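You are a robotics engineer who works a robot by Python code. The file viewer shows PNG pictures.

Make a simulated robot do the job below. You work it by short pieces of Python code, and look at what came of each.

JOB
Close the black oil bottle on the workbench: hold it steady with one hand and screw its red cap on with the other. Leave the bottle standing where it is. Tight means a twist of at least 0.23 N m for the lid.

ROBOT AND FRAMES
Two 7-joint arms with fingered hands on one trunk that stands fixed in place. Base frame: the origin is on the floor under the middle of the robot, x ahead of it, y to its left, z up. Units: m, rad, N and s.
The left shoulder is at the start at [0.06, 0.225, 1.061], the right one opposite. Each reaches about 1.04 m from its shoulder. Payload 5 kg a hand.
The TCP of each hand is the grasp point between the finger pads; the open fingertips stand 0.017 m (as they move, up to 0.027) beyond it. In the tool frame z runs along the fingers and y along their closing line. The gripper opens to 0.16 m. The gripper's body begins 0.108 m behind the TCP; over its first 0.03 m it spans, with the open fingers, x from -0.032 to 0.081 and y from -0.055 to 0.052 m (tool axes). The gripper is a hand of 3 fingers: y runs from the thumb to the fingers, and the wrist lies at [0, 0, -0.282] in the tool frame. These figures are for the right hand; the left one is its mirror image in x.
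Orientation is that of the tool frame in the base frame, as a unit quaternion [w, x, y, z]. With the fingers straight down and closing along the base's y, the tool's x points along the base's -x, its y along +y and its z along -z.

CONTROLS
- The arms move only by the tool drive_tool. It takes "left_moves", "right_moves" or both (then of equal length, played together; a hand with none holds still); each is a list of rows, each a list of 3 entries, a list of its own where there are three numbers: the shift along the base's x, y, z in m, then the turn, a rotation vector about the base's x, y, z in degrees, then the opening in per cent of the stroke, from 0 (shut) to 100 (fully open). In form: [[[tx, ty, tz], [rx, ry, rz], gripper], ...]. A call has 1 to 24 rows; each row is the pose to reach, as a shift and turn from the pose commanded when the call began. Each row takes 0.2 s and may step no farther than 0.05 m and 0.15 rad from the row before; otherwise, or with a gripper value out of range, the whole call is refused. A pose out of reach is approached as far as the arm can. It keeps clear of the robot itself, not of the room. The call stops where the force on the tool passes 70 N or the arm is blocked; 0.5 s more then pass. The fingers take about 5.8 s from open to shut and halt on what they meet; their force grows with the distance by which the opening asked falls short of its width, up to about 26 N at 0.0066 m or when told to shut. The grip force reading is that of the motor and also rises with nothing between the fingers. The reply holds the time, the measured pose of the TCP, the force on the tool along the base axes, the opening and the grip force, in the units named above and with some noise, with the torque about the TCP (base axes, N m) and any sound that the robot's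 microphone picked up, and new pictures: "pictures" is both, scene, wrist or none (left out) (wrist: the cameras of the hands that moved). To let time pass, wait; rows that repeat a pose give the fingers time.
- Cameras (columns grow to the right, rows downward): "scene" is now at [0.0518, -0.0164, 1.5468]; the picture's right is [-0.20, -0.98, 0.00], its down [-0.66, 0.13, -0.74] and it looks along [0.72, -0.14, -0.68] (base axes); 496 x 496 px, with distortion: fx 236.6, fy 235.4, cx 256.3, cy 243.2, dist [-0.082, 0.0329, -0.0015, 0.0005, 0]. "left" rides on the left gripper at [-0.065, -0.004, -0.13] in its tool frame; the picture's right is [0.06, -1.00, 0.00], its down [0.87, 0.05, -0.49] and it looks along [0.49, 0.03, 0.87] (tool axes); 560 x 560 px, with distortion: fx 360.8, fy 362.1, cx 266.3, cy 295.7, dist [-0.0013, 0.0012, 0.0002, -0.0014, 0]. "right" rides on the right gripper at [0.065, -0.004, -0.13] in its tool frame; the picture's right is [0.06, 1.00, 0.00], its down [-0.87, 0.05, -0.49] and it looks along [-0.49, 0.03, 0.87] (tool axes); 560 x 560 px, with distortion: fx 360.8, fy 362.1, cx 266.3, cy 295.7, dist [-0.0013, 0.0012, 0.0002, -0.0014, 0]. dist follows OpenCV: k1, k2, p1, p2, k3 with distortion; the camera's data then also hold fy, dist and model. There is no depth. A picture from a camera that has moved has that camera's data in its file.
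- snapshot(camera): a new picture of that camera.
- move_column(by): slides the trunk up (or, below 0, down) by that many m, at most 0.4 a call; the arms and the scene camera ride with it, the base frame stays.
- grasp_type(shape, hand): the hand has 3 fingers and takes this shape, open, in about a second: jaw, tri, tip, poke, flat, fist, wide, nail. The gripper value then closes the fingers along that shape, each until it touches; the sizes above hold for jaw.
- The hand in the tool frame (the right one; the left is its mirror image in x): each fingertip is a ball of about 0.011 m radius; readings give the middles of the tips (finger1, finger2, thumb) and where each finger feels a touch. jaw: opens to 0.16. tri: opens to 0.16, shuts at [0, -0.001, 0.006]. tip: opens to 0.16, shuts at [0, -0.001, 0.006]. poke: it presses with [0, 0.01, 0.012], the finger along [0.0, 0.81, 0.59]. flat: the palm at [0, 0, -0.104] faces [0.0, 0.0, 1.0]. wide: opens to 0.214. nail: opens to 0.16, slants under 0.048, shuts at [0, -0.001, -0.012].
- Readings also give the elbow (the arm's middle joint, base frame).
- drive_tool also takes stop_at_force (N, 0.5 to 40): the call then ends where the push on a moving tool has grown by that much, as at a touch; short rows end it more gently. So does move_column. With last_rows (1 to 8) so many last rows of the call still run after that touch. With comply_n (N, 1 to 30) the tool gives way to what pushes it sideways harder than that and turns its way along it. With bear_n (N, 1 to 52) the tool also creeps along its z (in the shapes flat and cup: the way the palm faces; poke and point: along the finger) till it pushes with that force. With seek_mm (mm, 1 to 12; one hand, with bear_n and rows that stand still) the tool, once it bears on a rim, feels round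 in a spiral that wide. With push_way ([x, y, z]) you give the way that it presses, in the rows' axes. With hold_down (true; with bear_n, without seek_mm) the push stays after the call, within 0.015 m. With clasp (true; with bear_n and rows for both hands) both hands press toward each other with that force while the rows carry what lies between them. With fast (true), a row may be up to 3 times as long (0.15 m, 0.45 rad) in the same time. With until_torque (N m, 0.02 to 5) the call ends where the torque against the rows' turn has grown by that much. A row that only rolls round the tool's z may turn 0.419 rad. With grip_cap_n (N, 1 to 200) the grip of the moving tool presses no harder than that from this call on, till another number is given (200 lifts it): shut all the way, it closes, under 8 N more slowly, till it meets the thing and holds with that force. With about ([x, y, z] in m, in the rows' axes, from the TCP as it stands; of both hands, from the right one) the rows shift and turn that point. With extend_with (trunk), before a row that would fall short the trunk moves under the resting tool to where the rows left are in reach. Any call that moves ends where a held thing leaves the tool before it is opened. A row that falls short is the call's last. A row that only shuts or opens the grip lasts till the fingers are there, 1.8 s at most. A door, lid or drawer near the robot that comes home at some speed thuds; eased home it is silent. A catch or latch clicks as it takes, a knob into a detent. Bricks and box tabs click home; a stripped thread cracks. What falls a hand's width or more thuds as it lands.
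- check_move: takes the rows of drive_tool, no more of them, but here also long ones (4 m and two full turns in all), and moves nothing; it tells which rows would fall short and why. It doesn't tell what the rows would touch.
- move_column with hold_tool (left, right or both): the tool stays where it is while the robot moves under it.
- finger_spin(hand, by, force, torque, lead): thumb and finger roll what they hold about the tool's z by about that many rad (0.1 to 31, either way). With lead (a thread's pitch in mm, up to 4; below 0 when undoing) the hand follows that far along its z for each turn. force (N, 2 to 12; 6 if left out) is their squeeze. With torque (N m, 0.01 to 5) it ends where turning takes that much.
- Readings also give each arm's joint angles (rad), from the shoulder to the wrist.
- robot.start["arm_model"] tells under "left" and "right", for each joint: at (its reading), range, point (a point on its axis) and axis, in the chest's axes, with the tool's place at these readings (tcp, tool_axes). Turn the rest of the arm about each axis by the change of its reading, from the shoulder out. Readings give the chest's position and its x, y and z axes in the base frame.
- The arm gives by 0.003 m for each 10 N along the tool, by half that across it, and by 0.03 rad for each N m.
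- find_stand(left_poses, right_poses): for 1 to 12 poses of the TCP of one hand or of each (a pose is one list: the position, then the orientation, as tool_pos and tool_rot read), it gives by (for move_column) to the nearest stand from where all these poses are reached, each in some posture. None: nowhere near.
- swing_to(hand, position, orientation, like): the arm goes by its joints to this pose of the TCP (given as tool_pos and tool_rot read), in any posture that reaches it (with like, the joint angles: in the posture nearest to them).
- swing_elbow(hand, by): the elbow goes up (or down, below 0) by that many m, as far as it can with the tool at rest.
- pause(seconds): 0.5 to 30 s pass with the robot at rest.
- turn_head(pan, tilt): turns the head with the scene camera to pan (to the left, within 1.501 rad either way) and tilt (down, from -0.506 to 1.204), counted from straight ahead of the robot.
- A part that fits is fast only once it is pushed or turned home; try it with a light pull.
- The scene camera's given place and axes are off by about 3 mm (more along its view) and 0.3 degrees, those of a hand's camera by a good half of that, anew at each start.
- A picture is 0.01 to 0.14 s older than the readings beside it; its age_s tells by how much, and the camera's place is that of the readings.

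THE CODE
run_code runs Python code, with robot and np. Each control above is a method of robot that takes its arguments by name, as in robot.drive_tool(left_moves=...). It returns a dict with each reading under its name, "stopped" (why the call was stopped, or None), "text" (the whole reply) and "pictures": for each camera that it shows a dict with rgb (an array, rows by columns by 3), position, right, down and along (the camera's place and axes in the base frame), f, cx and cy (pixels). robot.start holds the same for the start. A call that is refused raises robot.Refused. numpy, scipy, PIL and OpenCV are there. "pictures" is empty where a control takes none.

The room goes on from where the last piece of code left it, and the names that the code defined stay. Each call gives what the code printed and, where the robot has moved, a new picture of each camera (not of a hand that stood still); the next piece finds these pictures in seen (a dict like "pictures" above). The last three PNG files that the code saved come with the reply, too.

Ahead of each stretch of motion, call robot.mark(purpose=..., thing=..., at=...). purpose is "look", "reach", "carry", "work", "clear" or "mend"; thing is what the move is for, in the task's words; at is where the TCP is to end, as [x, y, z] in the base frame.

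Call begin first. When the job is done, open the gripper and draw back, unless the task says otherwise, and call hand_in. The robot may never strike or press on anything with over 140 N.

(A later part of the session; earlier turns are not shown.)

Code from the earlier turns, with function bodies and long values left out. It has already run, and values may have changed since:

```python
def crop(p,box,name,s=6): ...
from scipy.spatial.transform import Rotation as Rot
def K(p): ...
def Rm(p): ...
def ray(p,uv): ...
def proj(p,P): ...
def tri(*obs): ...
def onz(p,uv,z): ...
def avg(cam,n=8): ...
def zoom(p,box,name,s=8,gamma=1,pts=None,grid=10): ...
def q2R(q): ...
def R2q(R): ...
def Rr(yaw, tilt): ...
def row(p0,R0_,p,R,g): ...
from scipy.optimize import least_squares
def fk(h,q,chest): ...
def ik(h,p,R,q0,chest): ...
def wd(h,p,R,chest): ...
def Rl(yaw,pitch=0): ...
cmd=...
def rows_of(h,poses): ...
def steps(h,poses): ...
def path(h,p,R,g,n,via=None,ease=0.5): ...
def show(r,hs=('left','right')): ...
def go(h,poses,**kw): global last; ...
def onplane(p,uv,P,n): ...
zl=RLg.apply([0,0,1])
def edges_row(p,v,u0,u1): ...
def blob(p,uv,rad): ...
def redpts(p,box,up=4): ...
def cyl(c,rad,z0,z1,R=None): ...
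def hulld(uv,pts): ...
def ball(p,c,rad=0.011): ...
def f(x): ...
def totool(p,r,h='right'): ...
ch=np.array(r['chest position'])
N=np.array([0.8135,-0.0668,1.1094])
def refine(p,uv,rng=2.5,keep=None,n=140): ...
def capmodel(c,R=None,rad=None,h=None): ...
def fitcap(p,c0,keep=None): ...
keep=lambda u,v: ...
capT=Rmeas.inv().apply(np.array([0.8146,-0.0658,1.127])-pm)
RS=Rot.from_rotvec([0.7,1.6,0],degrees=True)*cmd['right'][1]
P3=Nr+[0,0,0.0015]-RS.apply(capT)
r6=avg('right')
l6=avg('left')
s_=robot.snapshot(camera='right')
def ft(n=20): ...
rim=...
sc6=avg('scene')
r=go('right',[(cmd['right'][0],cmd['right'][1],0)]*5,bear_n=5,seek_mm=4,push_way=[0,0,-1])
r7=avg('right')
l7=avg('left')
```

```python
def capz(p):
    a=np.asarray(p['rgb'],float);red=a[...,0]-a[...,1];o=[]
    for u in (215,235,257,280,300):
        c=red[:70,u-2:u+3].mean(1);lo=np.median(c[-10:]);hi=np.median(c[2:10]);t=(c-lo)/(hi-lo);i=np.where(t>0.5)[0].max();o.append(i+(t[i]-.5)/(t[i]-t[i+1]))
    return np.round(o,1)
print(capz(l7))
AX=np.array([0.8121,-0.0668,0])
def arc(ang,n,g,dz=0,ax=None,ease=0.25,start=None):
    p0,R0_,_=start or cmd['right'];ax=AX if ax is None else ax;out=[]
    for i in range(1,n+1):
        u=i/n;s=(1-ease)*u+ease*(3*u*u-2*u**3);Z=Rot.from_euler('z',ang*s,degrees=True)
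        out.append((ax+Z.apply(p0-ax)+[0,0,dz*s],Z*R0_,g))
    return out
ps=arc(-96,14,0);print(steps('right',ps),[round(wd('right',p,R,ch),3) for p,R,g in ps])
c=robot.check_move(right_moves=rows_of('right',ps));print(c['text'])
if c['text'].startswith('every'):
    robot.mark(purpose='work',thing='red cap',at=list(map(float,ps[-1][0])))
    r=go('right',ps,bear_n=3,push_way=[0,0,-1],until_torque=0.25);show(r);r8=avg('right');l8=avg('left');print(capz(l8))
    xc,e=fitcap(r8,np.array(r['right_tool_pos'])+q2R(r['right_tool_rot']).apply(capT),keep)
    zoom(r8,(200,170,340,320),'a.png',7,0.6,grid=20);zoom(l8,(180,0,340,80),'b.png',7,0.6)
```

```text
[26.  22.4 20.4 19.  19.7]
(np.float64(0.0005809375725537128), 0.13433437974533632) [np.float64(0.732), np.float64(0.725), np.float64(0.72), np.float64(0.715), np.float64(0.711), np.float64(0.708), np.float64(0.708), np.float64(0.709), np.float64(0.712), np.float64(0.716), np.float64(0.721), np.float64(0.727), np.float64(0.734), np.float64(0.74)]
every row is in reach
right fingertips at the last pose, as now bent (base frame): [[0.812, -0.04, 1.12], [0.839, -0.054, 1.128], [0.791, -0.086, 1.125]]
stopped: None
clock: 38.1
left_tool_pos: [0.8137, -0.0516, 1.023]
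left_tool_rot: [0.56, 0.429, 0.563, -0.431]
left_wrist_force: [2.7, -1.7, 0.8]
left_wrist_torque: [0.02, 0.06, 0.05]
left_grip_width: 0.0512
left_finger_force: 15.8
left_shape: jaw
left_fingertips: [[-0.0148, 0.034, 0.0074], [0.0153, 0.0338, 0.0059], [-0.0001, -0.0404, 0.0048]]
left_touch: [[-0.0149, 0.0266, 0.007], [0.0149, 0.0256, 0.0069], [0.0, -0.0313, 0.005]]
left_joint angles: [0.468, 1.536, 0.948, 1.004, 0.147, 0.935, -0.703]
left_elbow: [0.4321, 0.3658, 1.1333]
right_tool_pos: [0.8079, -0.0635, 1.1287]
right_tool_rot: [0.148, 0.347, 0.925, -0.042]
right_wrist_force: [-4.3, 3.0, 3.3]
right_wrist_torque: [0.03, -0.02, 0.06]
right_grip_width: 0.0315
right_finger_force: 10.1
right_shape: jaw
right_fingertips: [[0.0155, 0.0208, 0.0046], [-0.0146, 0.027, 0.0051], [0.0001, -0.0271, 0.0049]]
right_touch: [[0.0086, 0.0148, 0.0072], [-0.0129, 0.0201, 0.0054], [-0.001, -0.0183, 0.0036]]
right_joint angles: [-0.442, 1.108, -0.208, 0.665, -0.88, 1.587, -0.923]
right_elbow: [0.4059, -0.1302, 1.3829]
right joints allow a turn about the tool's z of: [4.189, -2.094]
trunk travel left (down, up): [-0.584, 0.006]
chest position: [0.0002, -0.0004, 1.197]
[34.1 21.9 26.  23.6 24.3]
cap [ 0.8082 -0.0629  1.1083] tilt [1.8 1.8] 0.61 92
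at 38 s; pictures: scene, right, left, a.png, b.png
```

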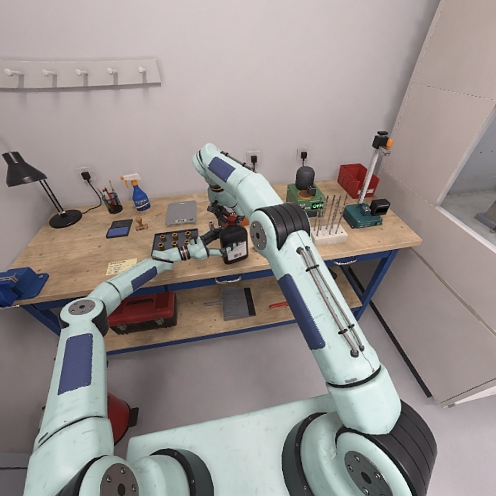

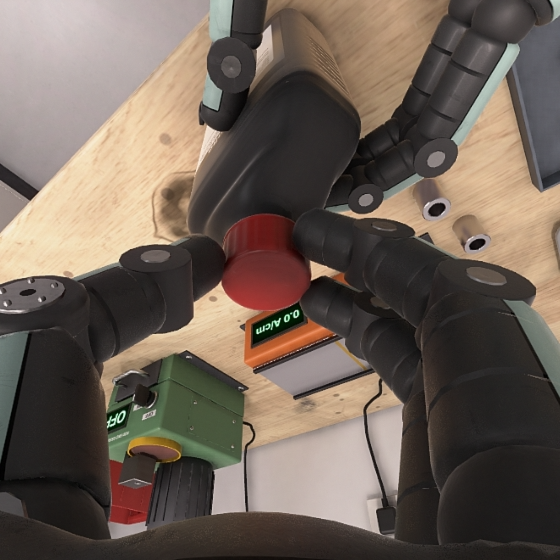

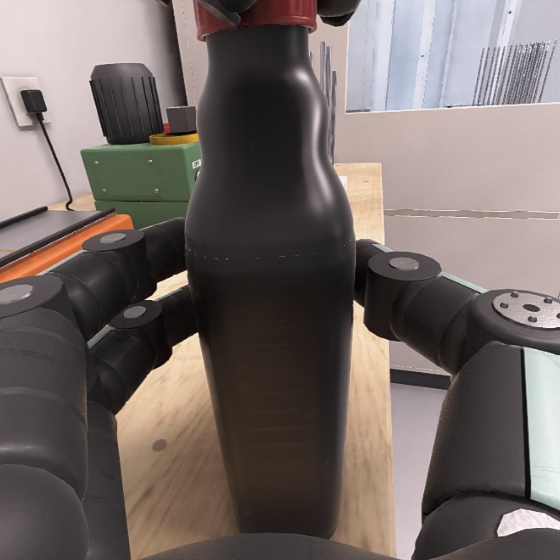

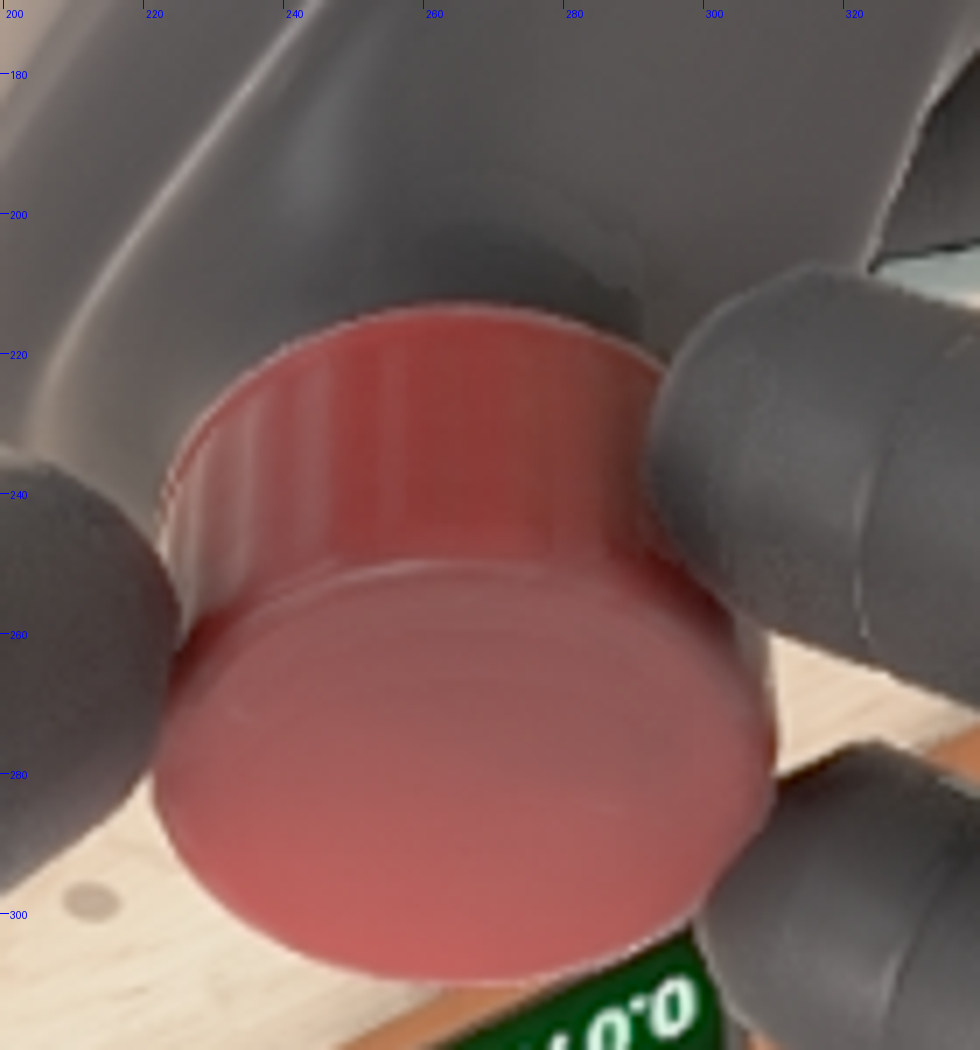

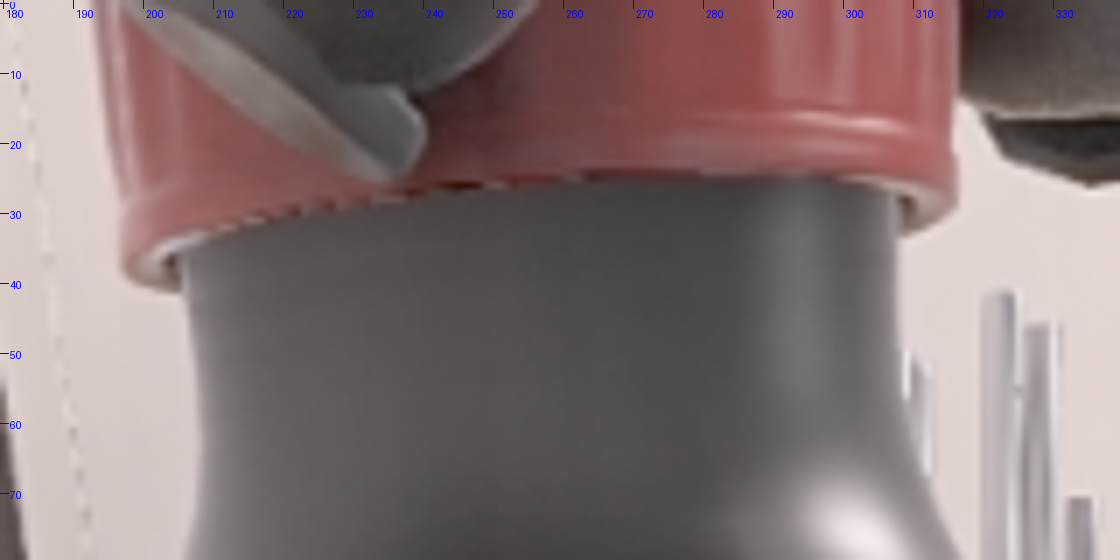

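```python
def Pc(yaw,z,off=0.002):
    ax=np.array([0.8124,-0.0656,z])+np.array([-0.003,0,0])*(55-yaw)/96
    return ax-off*np.array([np.cos(np.radians(yaw)),np.sin(np.radians(yaw)),0])
def yawof(R): y=R.apply([0,1,0]);return np.degrees(np.arctan2(-y[0],y[1]))
def back(z,y1=59,n=15,op=35):
    p0,R0_,_=cmd['right'];y0=yawof(R0_);d=p0-Pc(y0,z);dr=(R0_*Rr(y0,18).inv()).as_rotvec()
    ps=[(p0,R0_,op)]
    for i in range(1,n+1):
        u=i/n;s=.75*u+.25*(3*u*u-2*u**3);y=y0+(y1-y0)*s
        ps.append((Pc(y,z)+d*(1-s),Rot.from_rotvec(dr*(1-s))*Rr(y,18),op))
    return ps
ps=back(1.122);ps+=[(ps[-1][0],ps[-1][1],0)];print(steps('right',ps))
c=robot.check_move(right_moves=rows_of('right',ps));print(c['text'])
if c['text'].startswith('every'):
    robot.mark(purpose='work',thing='red cap',at=list(map(float,ps[-1][0])))
    r=go('right',ps,grip_cap_n=20);show(r);r9=avg('right');l9=avg('left');print(capz(l9))
    zoom(r9,(200,170,340,320),'a.png',7,0.6,grid=20);zoom(l9,(180,0,340,80),'b.png',7,0.6)
```

```text
(np.float64(0.0006615046161122941), 0.1307167680707594)
every row is in reach
right fingertips at the last pose, as now bent (base frame): [[0.788, -0.068, 1.111], [0.798, -0.04, 1.119], [0.836, -0.081, 1.117]]
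stopped: None
clock: 45.6
left_tool_pos: [0.8125, -0.0505, 1.0231]
left_tool_rot: [0.561, 0.43, 0.562, -0.431]
left_wrist_force: [-1.0, -0.7, 0.8]
left_wrist_torque: [-0.01, -0.04, -0.04]
left_grip_width: 0.0512
left_finger_force: 16.2
left_shape: jaw
left_fingertips: [[-0.0148, 0.034, 0.0074], [0.0153, 0.0338, 0.0059], [-0.0001, -0.0404, 0.0048]]
left_touch: [[-0.0154, 0.0259, 0.0077], [0.0147, 0.0268, 0.0063], [0.0003, -0.0312, 0.0047]]
left_joint angles: [0.469, 1.536, 0.948, 1.005, 0.145, 0.937, -0.705]
left_elbow: [0.4321, 0.3658, 1.1333]
right_tool_pos: [0.8124, -0.0681, 1.1191]
right_tool_rot: [0.14, -0.484, 0.861, 0.077]
right_wrist_force: [-0.8, 0.8, 0.2]
right_wrist_torque: [-0.01, 0.05, 0.05]
right_grip_width: 0.0316
right_finger_force: 14.1
right_shape: jaw
right_fingertips: [[0.0146, 0.0252, 0.0068], [-0.0155, 0.0255, 0.0061], [0.0001, -0.0271, 0.0049]]
right_touch: [[0.0122, 0.017, 0.007], [-0.0122, 0.017, 0.0046], [-0.0003, -0.017, 0.004]]
right_joint angles: [-0.11, 1.045, 0.274, 0.702, -0.808, 1.522, -2.752]
right_elbow: [0.424, -0.235, 1.371]
right joints allow a turn about the tool's z of: [6.109, -0.175]
trunk travel left (down, up): [-0.584, 0.006]
chest position: [0.0004, -0.0004, 1.1969]
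[30.2 27.1  8.  62.6 25.8]
at 46 s; pictures: scene, right, left, a.png, b.png
```

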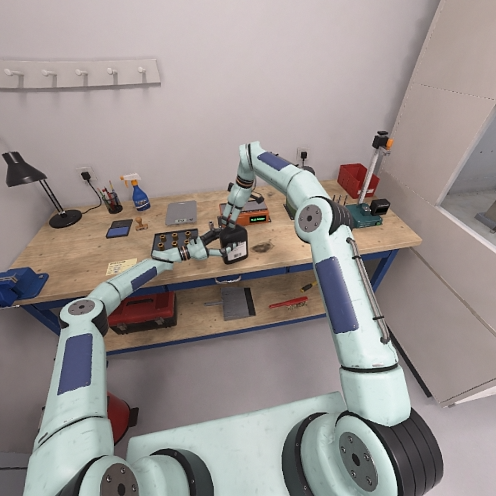

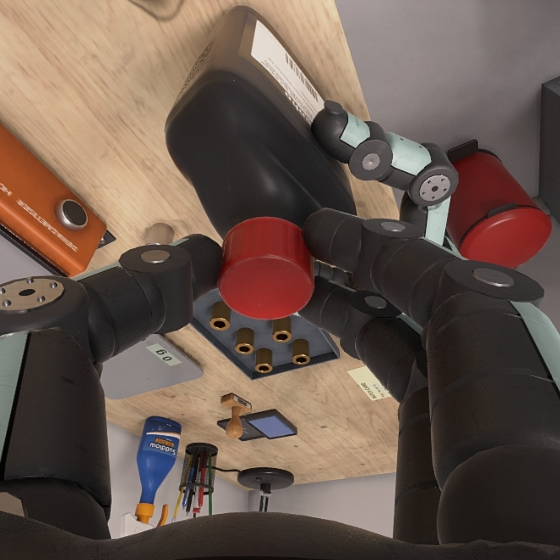

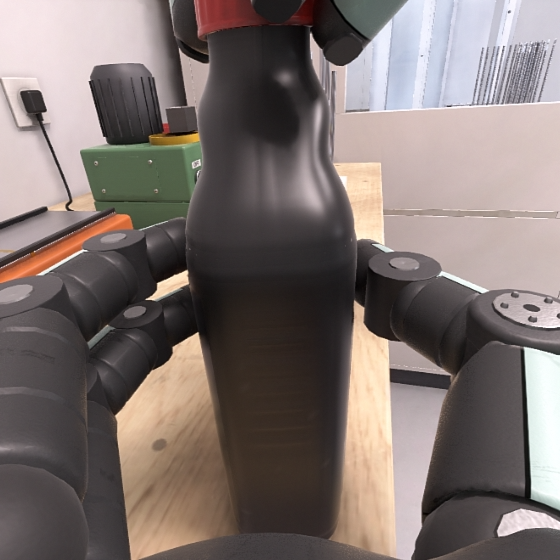

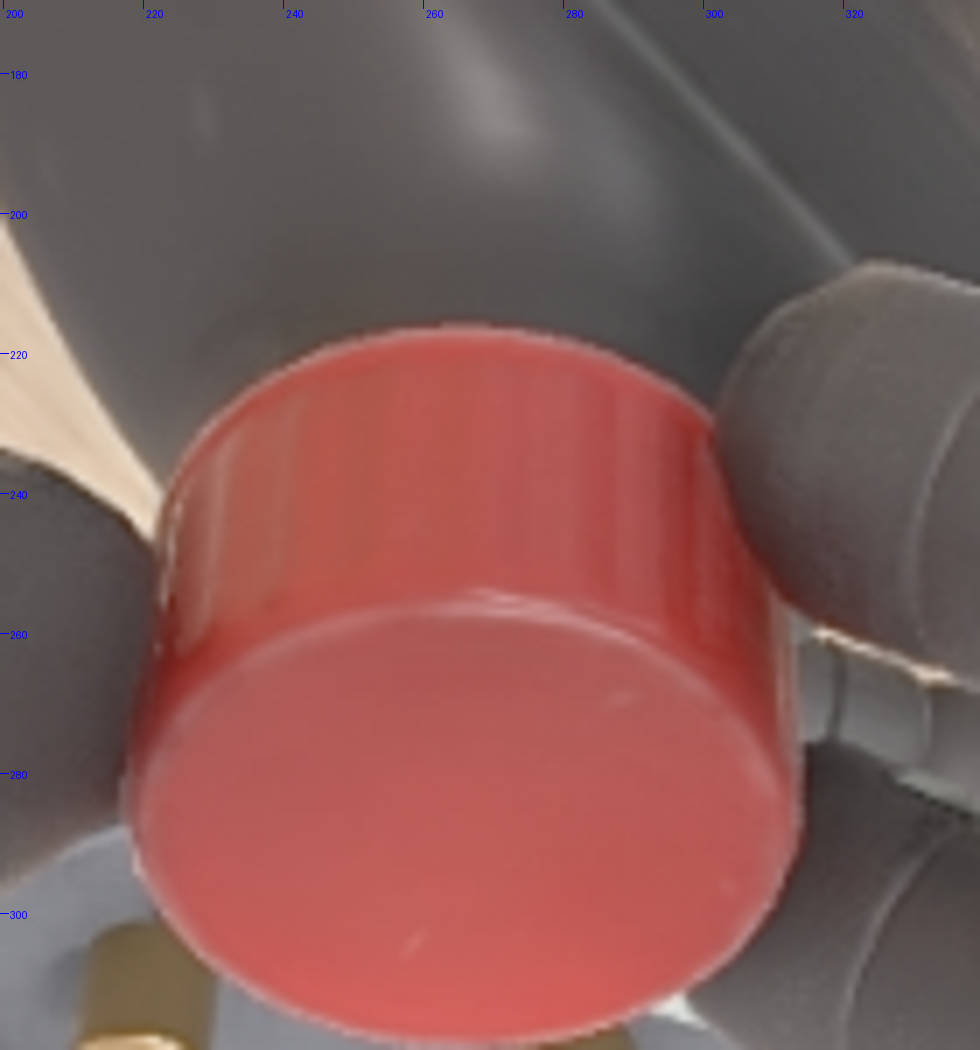

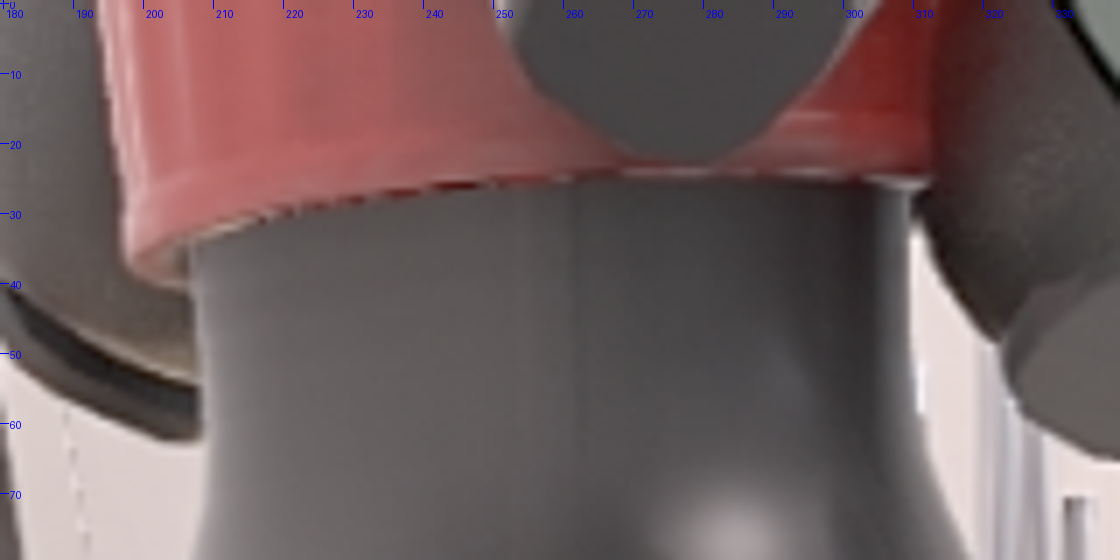

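```python
def stroke(y1=-46,n=16,tq=0.33,drift=(-0.003,0.0),lead=0.0035):
    global r
    cmd['right'][0]=np.array(r['right_tool_pos']);p0,R0_,_=cmd['right'];y0=yawof(R0_);ang=y1-y0
    ax=p0+0.0018*np.array([np.cos(np.radians(y0)),np.sin(np.radians(y0)),0])+0.001*R0_.apply([0,1,0])
    ps=arc(ang,n,0,dz=lead*ang/360,ax=ax)
    ps=[(p+np.r_[drift,0]*(y0-yawof(R))/100,R,g) for p,R,g in ps]
    c=robot.check_move(right_moves=rows_of('right',ps));assert c['text'].startswith('every'),c['text']
    robot.mark(purpose='work',thing='red cap',at=list(map(float,ps[-1][0])))
    r=go('right',ps,until_torque=tq);show(r);print('turned',round(y0-yawof(q2R(r['right_tool_rot'])),1))
def look():
    global rp,lp
    rp=avg('right');lp=avg('left');print(capz(lp))
    zoom(rp,(200,190,340,330),'a.png',6,0.6,grid=20);zoom(lp,(170,0,350,100),'b.png',6,0.6)
stroke();look()
```

```text
stopped: None
clock: 49.3
left_tool_pos: [0.8121, -0.0506, 1.0232]
left_tool_rot: [0.561, 0.43, 0.562, -0.43]
left_wrist_force: [-2.9, -1.3, 1.4]
left_wrist_torque: [0.02, -0.09, -0.06]
left_grip_width: 0.0512
left_finger_force: 16.0
left_shape: jaw
left_fingertips: [[-0.0151, 0.0327, 0.007], [0.0156, 0.0331, 0.0059], [-0.0001, -0.0412, 0.0049]]
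left_touch: [[-0.0148, 0.0246, 0.0068], [0.0151, 0.0254, 0.0067], [0.0, -0.0327, 0.0055]]
left_joint angles: [0.471, 1.536, 0.948, 1.005, 0.143, 0.939, -0.709]
left_elbow: [0.4318, 0.3672, 1.1378]
right_tool_pos: [0.8078, -0.0652, 1.1206]
right_tool_rot: [0.145, 0.388, 0.908, -0.059]
right_wrist_force: [3.4, 0.3, -0.5]
right_wrist_torque: [0.03, -0.07, 0.03]
right_grip_width: 0.03
right_finger_force: 19.6
right_shape: jaw
right_fingertips: [[0.0146, 0.0252, 0.0068], [-0.0155, 0.0255, 0.0061], [0.0001, -0.0271, 0.0049]]
right_touch: [[0.0118, 0.0184, 0.0072], [-0.012, 0.0181, 0.0047], [0.0008, -0.0181, 0.0041]]
right_joint angles: [-0.45, 1.178, -0.269, 0.564, -0.883, 1.681, -0.901]
right_elbow: [0.4115, -0.1152, 1.3601]
right joints allow a turn about the tool's z of: [4.014, -2.094]
trunk travel left (down, up): [-0.584, 0.006]
chest position: [0.0006, -0.0005, 1.1969]
turned 105.2
[68.1 33.2 30.  28.2 28.4]
at 49 s; pictures: scene, right, left, a.png, b.png
```

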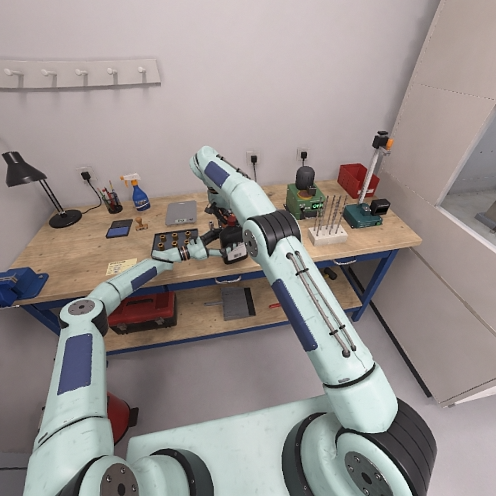

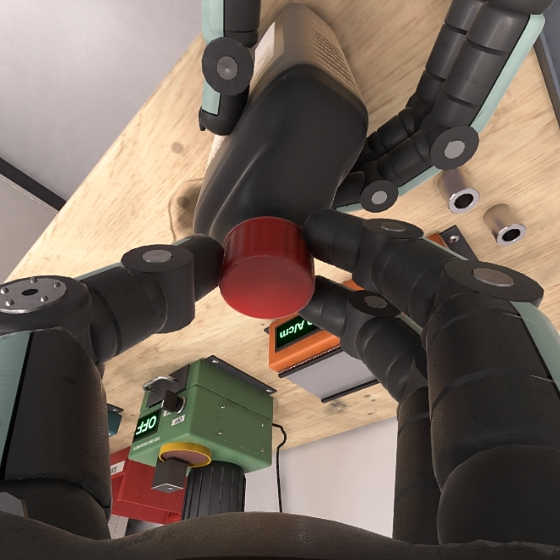

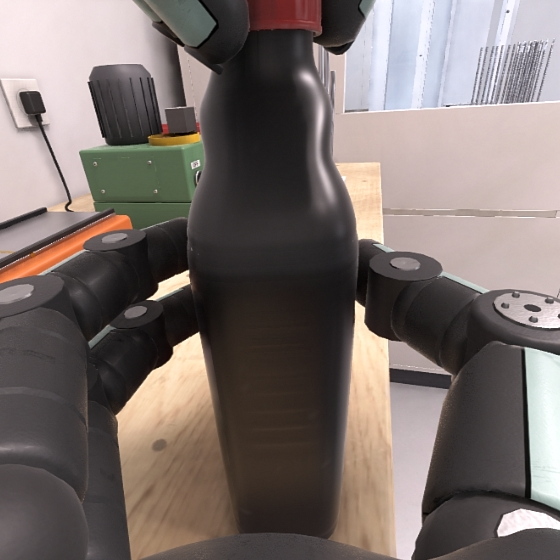

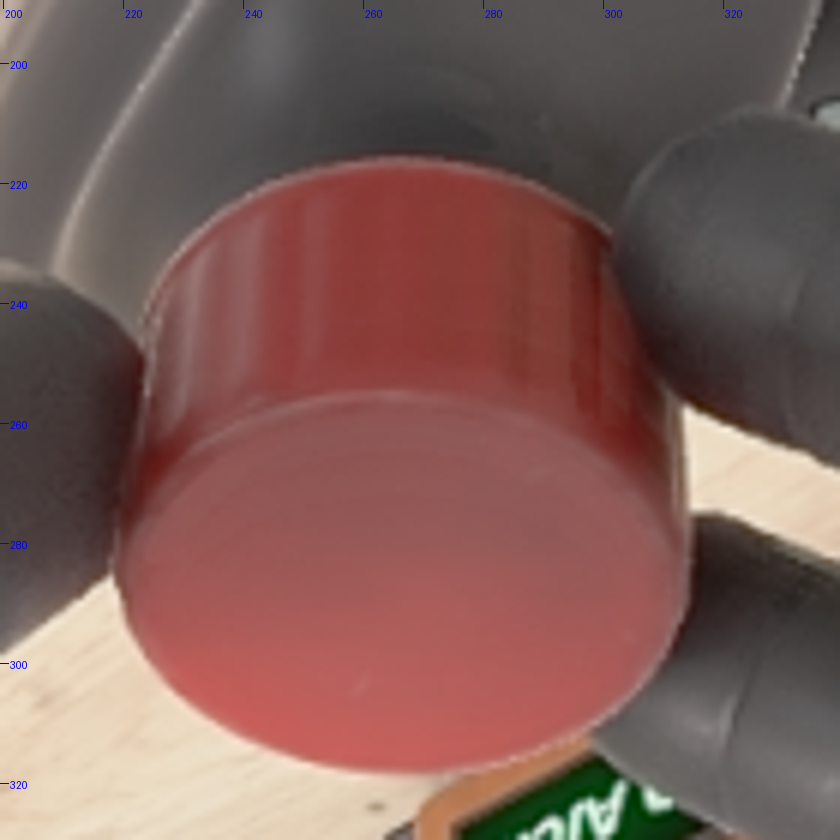

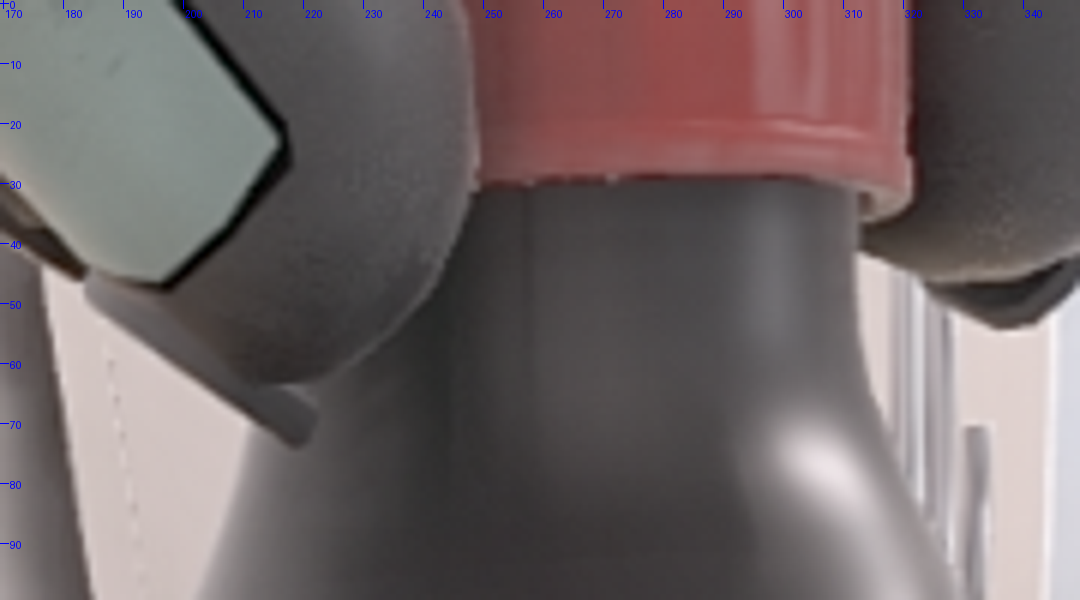

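```python
def regrip(y1=59,n=15,cap=22):
    global r
    ps=back(cmd['right'][0][2],y1,n,op=32);ps+=[(ps[-1][0],ps[-1][1],0)]
    c=robot.check_move(right_moves=rows_of('right',ps));assert c['text'].startswith('every'),c['text']
    robot.mark(purpose='work',thing='red cap',at=list(map(float,ps[-1][0])))
    r=go('right',ps,grip_cap_n=cap);show(r,('right',))
    f=np.array(r['right_fingertips'])
    return (not r['stopped']) and abs(f[0,1]-f[1,1])<0.005 and np.linalg.norm(r['right_wrist_force'])<7 and 0.027<r['right_grip_width']<0.035
if regrip():
    stroke(drift=(-0.002,0));
look()
```

```text
stopped: None
clock: 55.9
right_tool_pos: [0.8123, -0.0676, 1.12]
right_tool_rot: [0.138, -0.485, 0.86, 0.075]
right_wrist_force: [1.2, -1.0, -0.2]
right_wrist_torque: [-0.05, -0.02, -0.01]
right_grip_width: 0.0306
right_finger_force: 21.8
right_shape: jaw
right_fingertips: [[0.0153, 0.0235, 0.006], [-0.0155, 0.0255, 0.0061], [0.0001, -0.0271, 0.0049]]
right_touch: [[0.0119, 0.0161, 0.0075], [-0.0123, 0.0181, 0.0048], [0.0001, -0.0181, 0.0042]]
right_joint angles: [-0.113, 1.038, 0.26, 0.716, -0.792, 1.51, -2.751]
right_elbow: [0.4206, -0.2339, 1.3781]
right joints allow a turn about the tool's z of: [6.109, -0.175]
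trunk travel left (down, up): [-0.584, 0.006]
chest position: [0.0006, -0.0004, 1.1969]
stopped: stopped in row 11 (right hand): the torque grew by the amount asked; the commanded pose is now the measured one
clock: 58.8
left_tool_pos: [0.8101, -0.0502, 1.0238]
left_tool_rot: [0.557, 0.434, 0.559, -0.435]
left_wrist_force: [0.3, -0.1, 0.8]
left_wrist_torque: [0.01, 0.0, -0.17]
left_grip_width: 0.051
left_finger_force: 15.8
left_shape: jaw
left_fingertips: [[-0.0146, 0.0342, 0.0065], [0.015, 0.0339, 0.0069], [0.0002, -0.0402, 0.0034]]
left_touch: [[-0.0157, 0.027, 0.0065], [0.0144, 0.0262, 0.0073], [-0.0004, -0.0304, 0.0049]]
left_joint angles: [0.461, 1.538, 0.941, 0.983, 0.131, 0.97, -0.707]
left_elbow: [0.4349, 0.3648, 1.1313]
right_tool_pos: [0.8086, -0.065, 1.118]
right_tool_rot: [0.155, 0.074, 0.985, -0.013]
right_wrist_force: [-1.3, -0.8, 0.4]
right_wrist_torque: [-0.01, 0.0, 0.16]
right_grip_width: 0.0308
right_finger_force: 22.5
right_shape: jaw
right_fingertips: [[0.0153, 0.0235, 0.006], [-0.0155, 0.0255, 0.0061], [0.0001, -0.0271, 0.0049]]
right_touch: [[0.0122, 0.0165, 0.0071], [-0.0122, 0.0186, 0.0058], [0.0001, -0.0177, 0.0045]]
right_joint angles: [-0.367, 0.972, -0.084, 0.922, -0.812, 1.304, -1.34]
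right_elbow: [0.3911, -0.1756, 1.4221]
right joints allow a turn about the tool's z of: [5.236, -1.745]
trunk travel left (down, up): [-0.584, 0.006]
chest position: [0.0005, -0.0003, 1.197]
stopped in row 11 (right hand): the torque grew by the amount asked; the commanded pose is now the measured one
turned 67.6
[40.3 10.7 34.5 39.3 29.8]
at 59 s; pictures: scene, right, left, a.png, b.png
```

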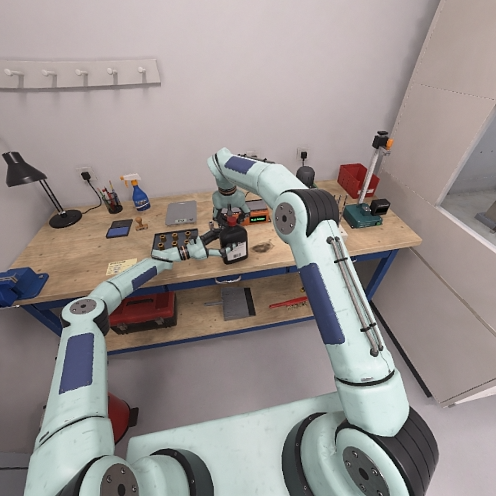

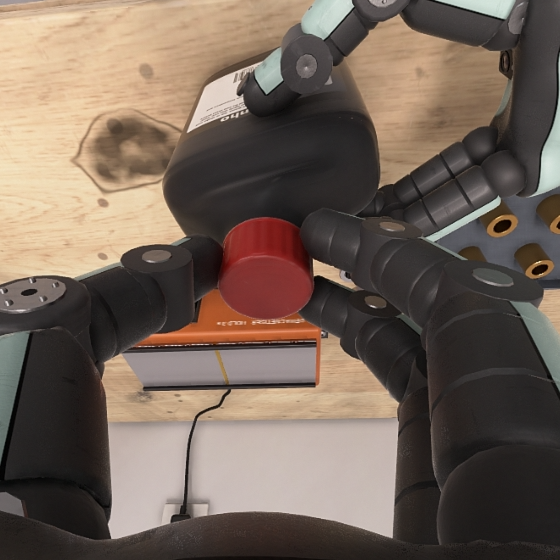

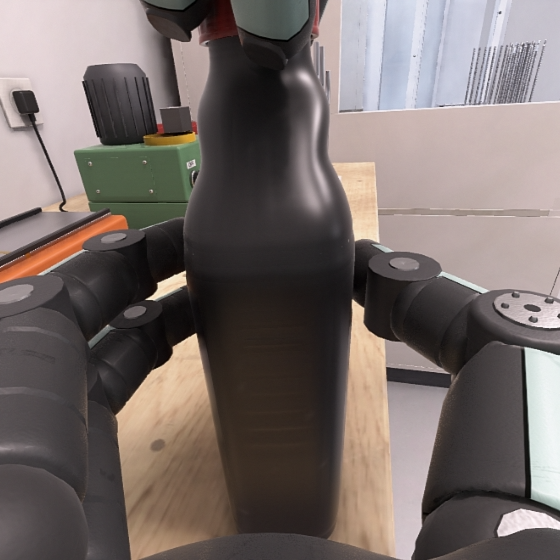

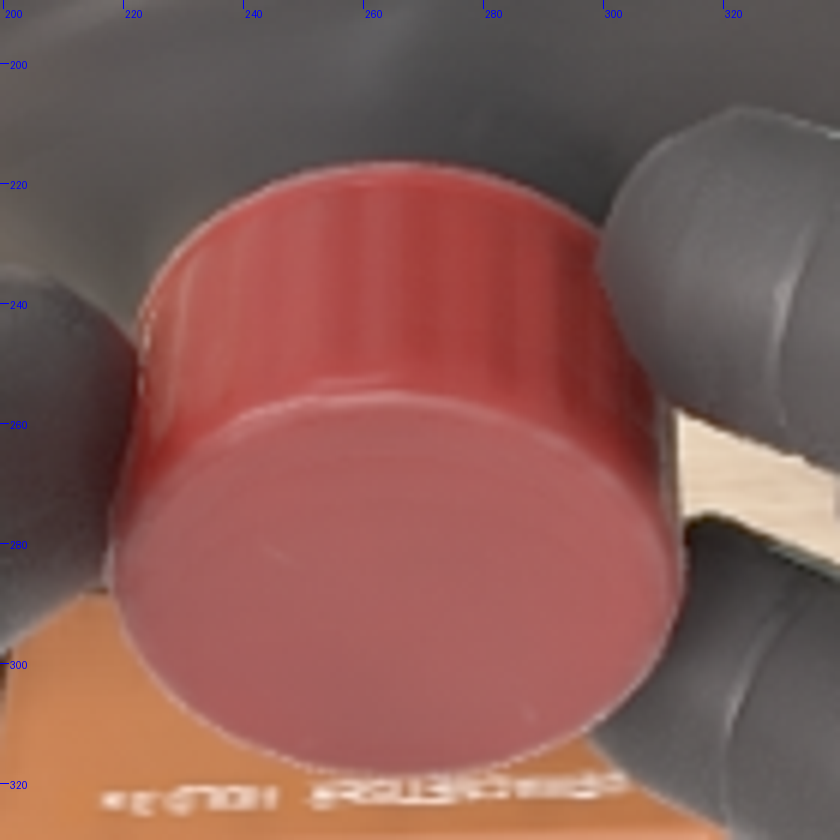

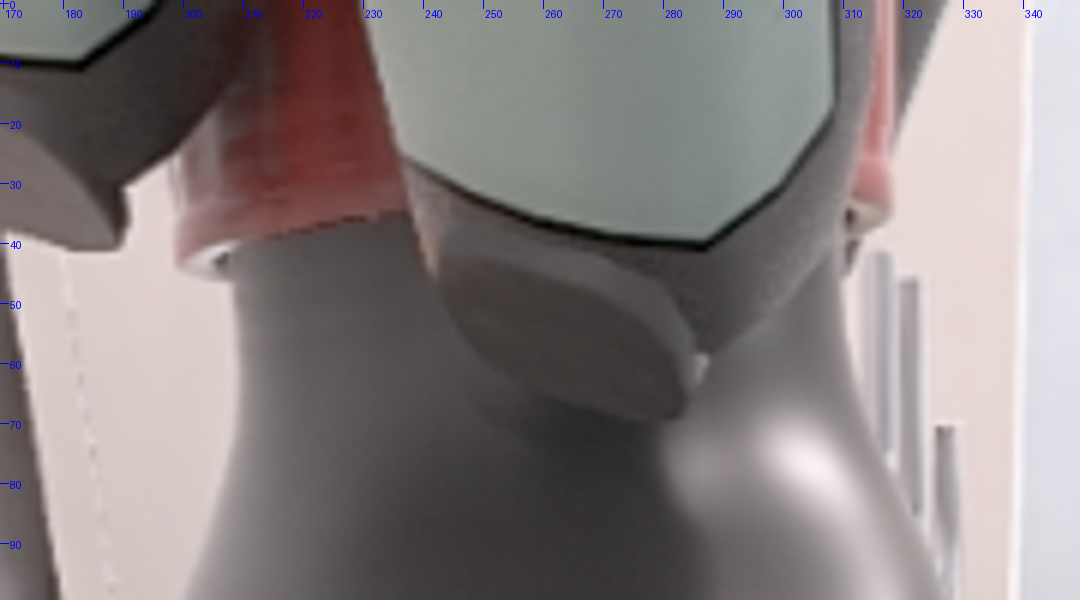

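```python
p0,R0_,_=cmd['right'];y0=yawof(R0_)
ps=arc(-3,6,0,ax=p0+[0.0018,0.0005,0],ease=0);ps+=[ps[-1]]*2
robot.mark(purpose='work',thing='red cap',at=list(map(float,ps[-1][0])))
r=go('right',ps,until_torque=0.3);show(r);print('turned',y0-yawof(q2R(r['right_tool_rot'])));look()
```

```text
stopped: None
clock: 61.6
left_tool_pos: [0.8099, -0.0507, 1.0238]
left_tool_rot: [0.556, 0.434, 0.559, -0.436]
left_wrist_force: [0.9, -0.5, 1.3]
left_mean force: [1.46, 0.47, 0.38]
left_wrist_torque: [-0.01, -0.05, -0.31]
left_grip_width: 0.0515
left_finger_force: 15.8
left_shape: jaw
left_fingertips: [[-0.0146, 0.0342, 0.0065], [0.015, 0.0339, 0.0069], [0.0002, -0.0402, 0.0034]]
left_touch: [[-0.0154, 0.0261, 0.0076], [0.0142, 0.0263, 0.0067], [-0.0002, -0.0311, 0.0046]]
left_joint angles: [0.459, 1.538, 0.939, 0.979, 0.129, 0.977, -0.707]
left_elbow: [0.4349, 0.3648, 1.1313]
right_tool_pos: [0.8086, -0.0652, 1.118]
right_tool_rot: [0.154, 0.095, 0.983, -0.017]
right_wrist_force: [0.2, -0.7, -0.2]
right_mean force: [0.31, -0.68, 0.84]
right_wrist_torque: [-0.03, -0.02, 0.36]
right_grip_width: 0.0309
right_finger_force: 21.9
right_shape: jaw
right_fingertips: [[0.0153, 0.0235, 0.006], [-0.0155, 0.0255, 0.0061], [0.0001, -0.0271, 0.0049]]
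right_touch: [[0.012, 0.0168, 0.0068], [-0.0115, 0.0175, 0.0055], [0.0001, -0.0178, 0.0046]]
right_joint angles: [-0.377, 0.983, -0.099, 0.906, -0.817, 1.321, -1.306]
right_elbow: [0.3925, -0.1692, 1.4222]
right joints allow a turn about the tool's z of: [5.061, -1.745]
trunk travel left (down, up): [-0.584, 0.006]
chest position: [0.0005, -0.0003, 1.1969]
turned 2.4607531177312048
[39.7 25.2 38.  40.4 23. ]
at 62 s; pictures: scene, left, a.png, b.png
```

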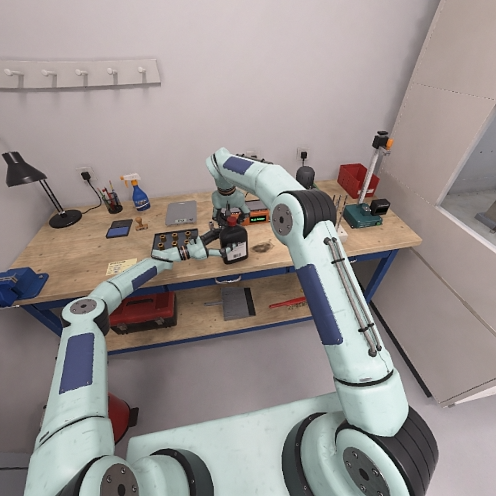

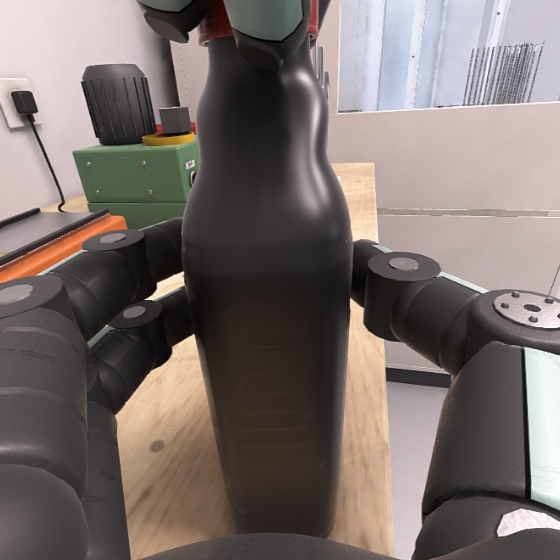

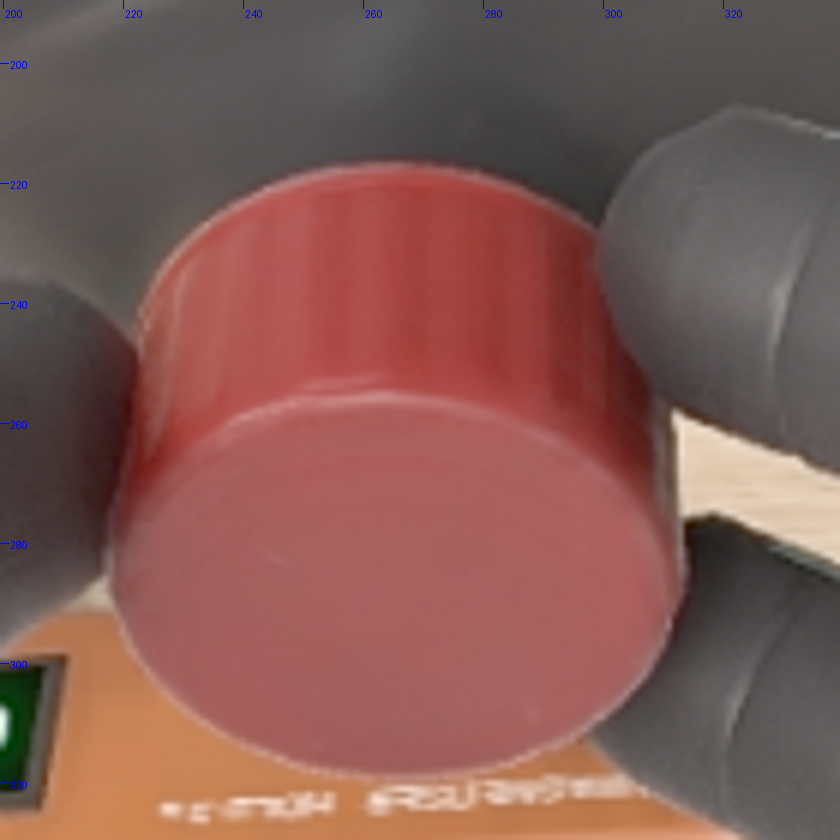

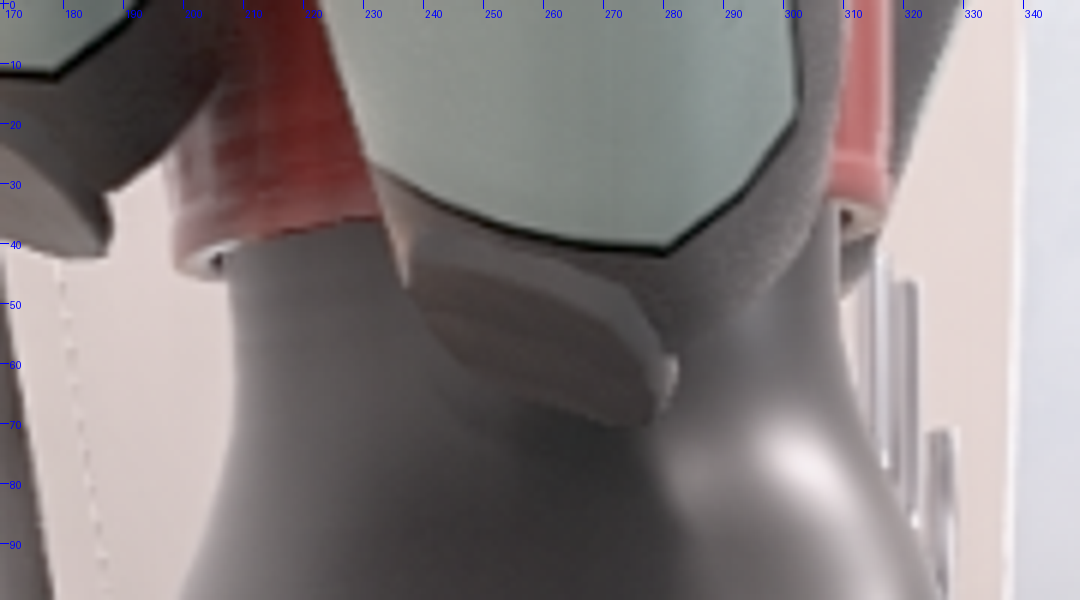

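```python
p0,R0_,_=cmd['right'];E=np.array([0.69,-0.19,1.22])
cmd['right'][2]=40
ps=[(p0,R0_,40)]+path('right',E,Rr(-5,18),70,11,via=[p0+[-0.025,0.004,0.09]],ease=0.8);print(steps('right',ps),max(wd('right',p,R,ch) for p,R,g in ps))
c=robot.check_move(right_moves=rows_of('right',ps));assert c['text'].startswith('every'),c['text']
robot.mark(purpose='clear',thing='red cap',at=list(map(float,E)))
r=go('right',ps);show(r);lp=avg('left');print(capz(lp));zoom(lp,(170,0,350,100),'b.png',6,0.6)
```

```text
(np.float64(0.028297043389558536), 0.014669499828114066) 0.712724948314154
stopped: None
clock: 65.8
left_tool_pos: [0.8091, -0.0499, 1.0226]
left_tool_rot: [0.559, 0.431, 0.561, -0.433]
left_wrist_force: [0.4, -0.6, 0.7]
left_wrist_torque: [0.0, -0.01, -0.08]
left_grip_width: 0.0516
left_finger_force: 16.0
left_shape: jaw
left_fingertips: [[-0.0145, 0.0335, 0.0064], [0.015, 0.0345, 0.0063], [0.0002, -0.0402, 0.0034]]
left_touch: [[-0.0152, 0.0257, 0.0069], [0.0152, 0.0256, 0.0071], [-0.0002, -0.0307, 0.0048]]
left_joint angles: [0.464, 1.538, 0.942, 0.991, 0.136, 0.96, -0.707]
left_elbow: [0.4336, 0.3646, 1.1361]
right_tool_pos: [0.6899, -0.1903, 1.2198]
right_tool_rot: [0.157, 0.047, 0.986, -0.01]
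right_wrist_force: [0.1, 0.0, 0.7]
right_wrist_torque: [0.0, -0.01, 0.02]
right_grip_width: 0.1078
right_finger_force: 0.0
right_shape: jaw
right_fingertips: [[0.0149, 0.0664, 0.0055], [-0.0154, 0.0663, 0.0058], [0.0002, -0.0669, 0.0047]]
right_joint angles: [-0.314, 0.466, -0.087, 1.449, -0.799, 1.222, -1.429]
right_elbow: [0.2648, -0.2818, 1.5373]
right joints allow a turn about the tool's z of: [6.283, -1.571]
trunk travel left (down, up): [-0.584, 0.006]
chest position: [0.0005, -0.0003, 1.1969]
[38.1 34.6 31.7 30.2 30.6]
at 66 s; pictures: scene, right, left, b.png
```

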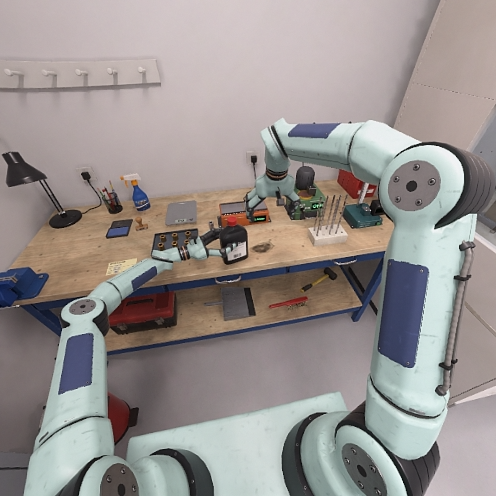

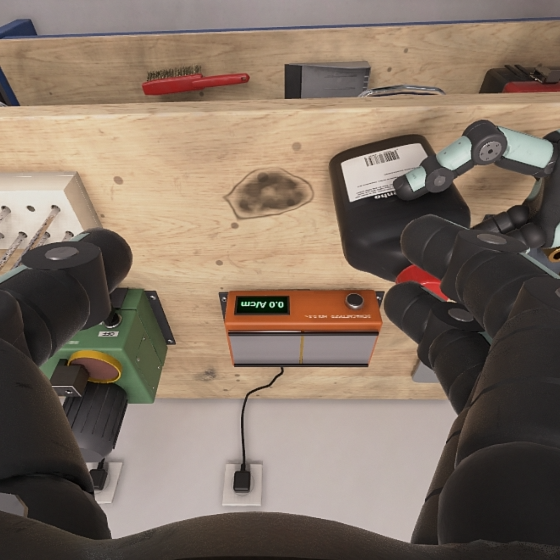

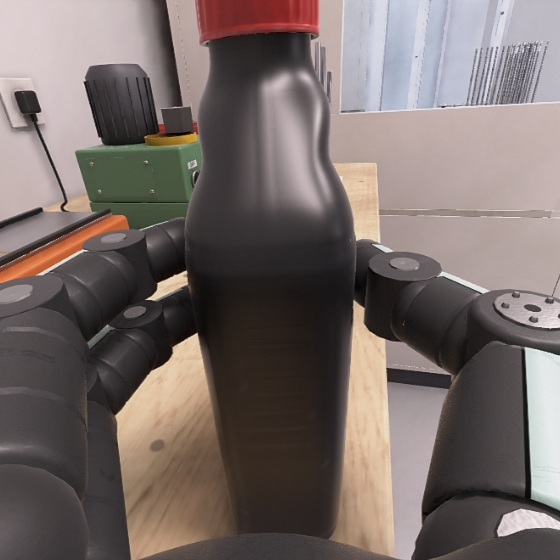

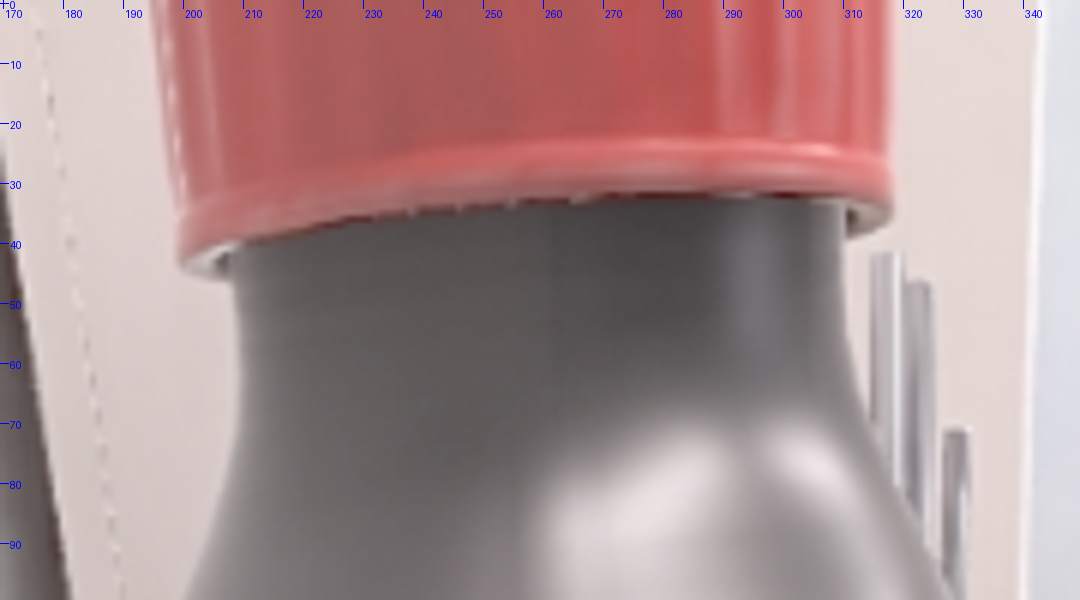

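```python
p0,R0_,_=cmd['left'];E=p0-0.16*zl+[-0.015,0,0.06]
cmd['left'][2]=56
ps=[(p0,R0_,56)]+path('left',E,R0_,85,10,via=[p0-0.09*zl],ease=0.8);print(steps('left',ps))
c=robot.check_move(left_moves=rows_of('left',ps));assert c['text'].startswith('every'),c['text']
robot.mark(purpose='clear',thing='black oil bottle',at=list(map(float,E)))
r=go('left',ps);show(r,('left',))
scE=avg('scene');zoom(scE,(200,195,310,275),'a.png',10,0.6)
```

```text
(np.float64(0.02440193669756072), 0.0)
stopped: None
clock: 69.7
left_tool_pos: [0.7526, 0.1047, 1.0842]
left_tool_rot: [0.557, 0.432, 0.561, -0.434]
left_wrist_force: [0.5, -0.3, -0.2]
left_wrist_torque: [0.03, 0.01, 0.0]
left_grip_width: 0.1327
left_finger_force: 0.0
left_shape: jaw
left_fingertips: [[-0.0155, 0.0795, 0.0076], [0.0147, 0.0778, 0.0072], [-0.0004, -0.0795, 0.0049]]
left_joint angles: [0.766, 1.285, 0.956, 1.295, 0.133, 1.061, -0.717]
left_elbow: [0.3637, 0.4917, 1.1975]
left joints allow a turn about the tool's z of: [2.967, -4.363]
trunk travel left (down, up): [-0.584, 0.006]
chest position: [0.0004, -0.0004, 1.1969]
at 70 s; pictures: scene, left, a.png
```

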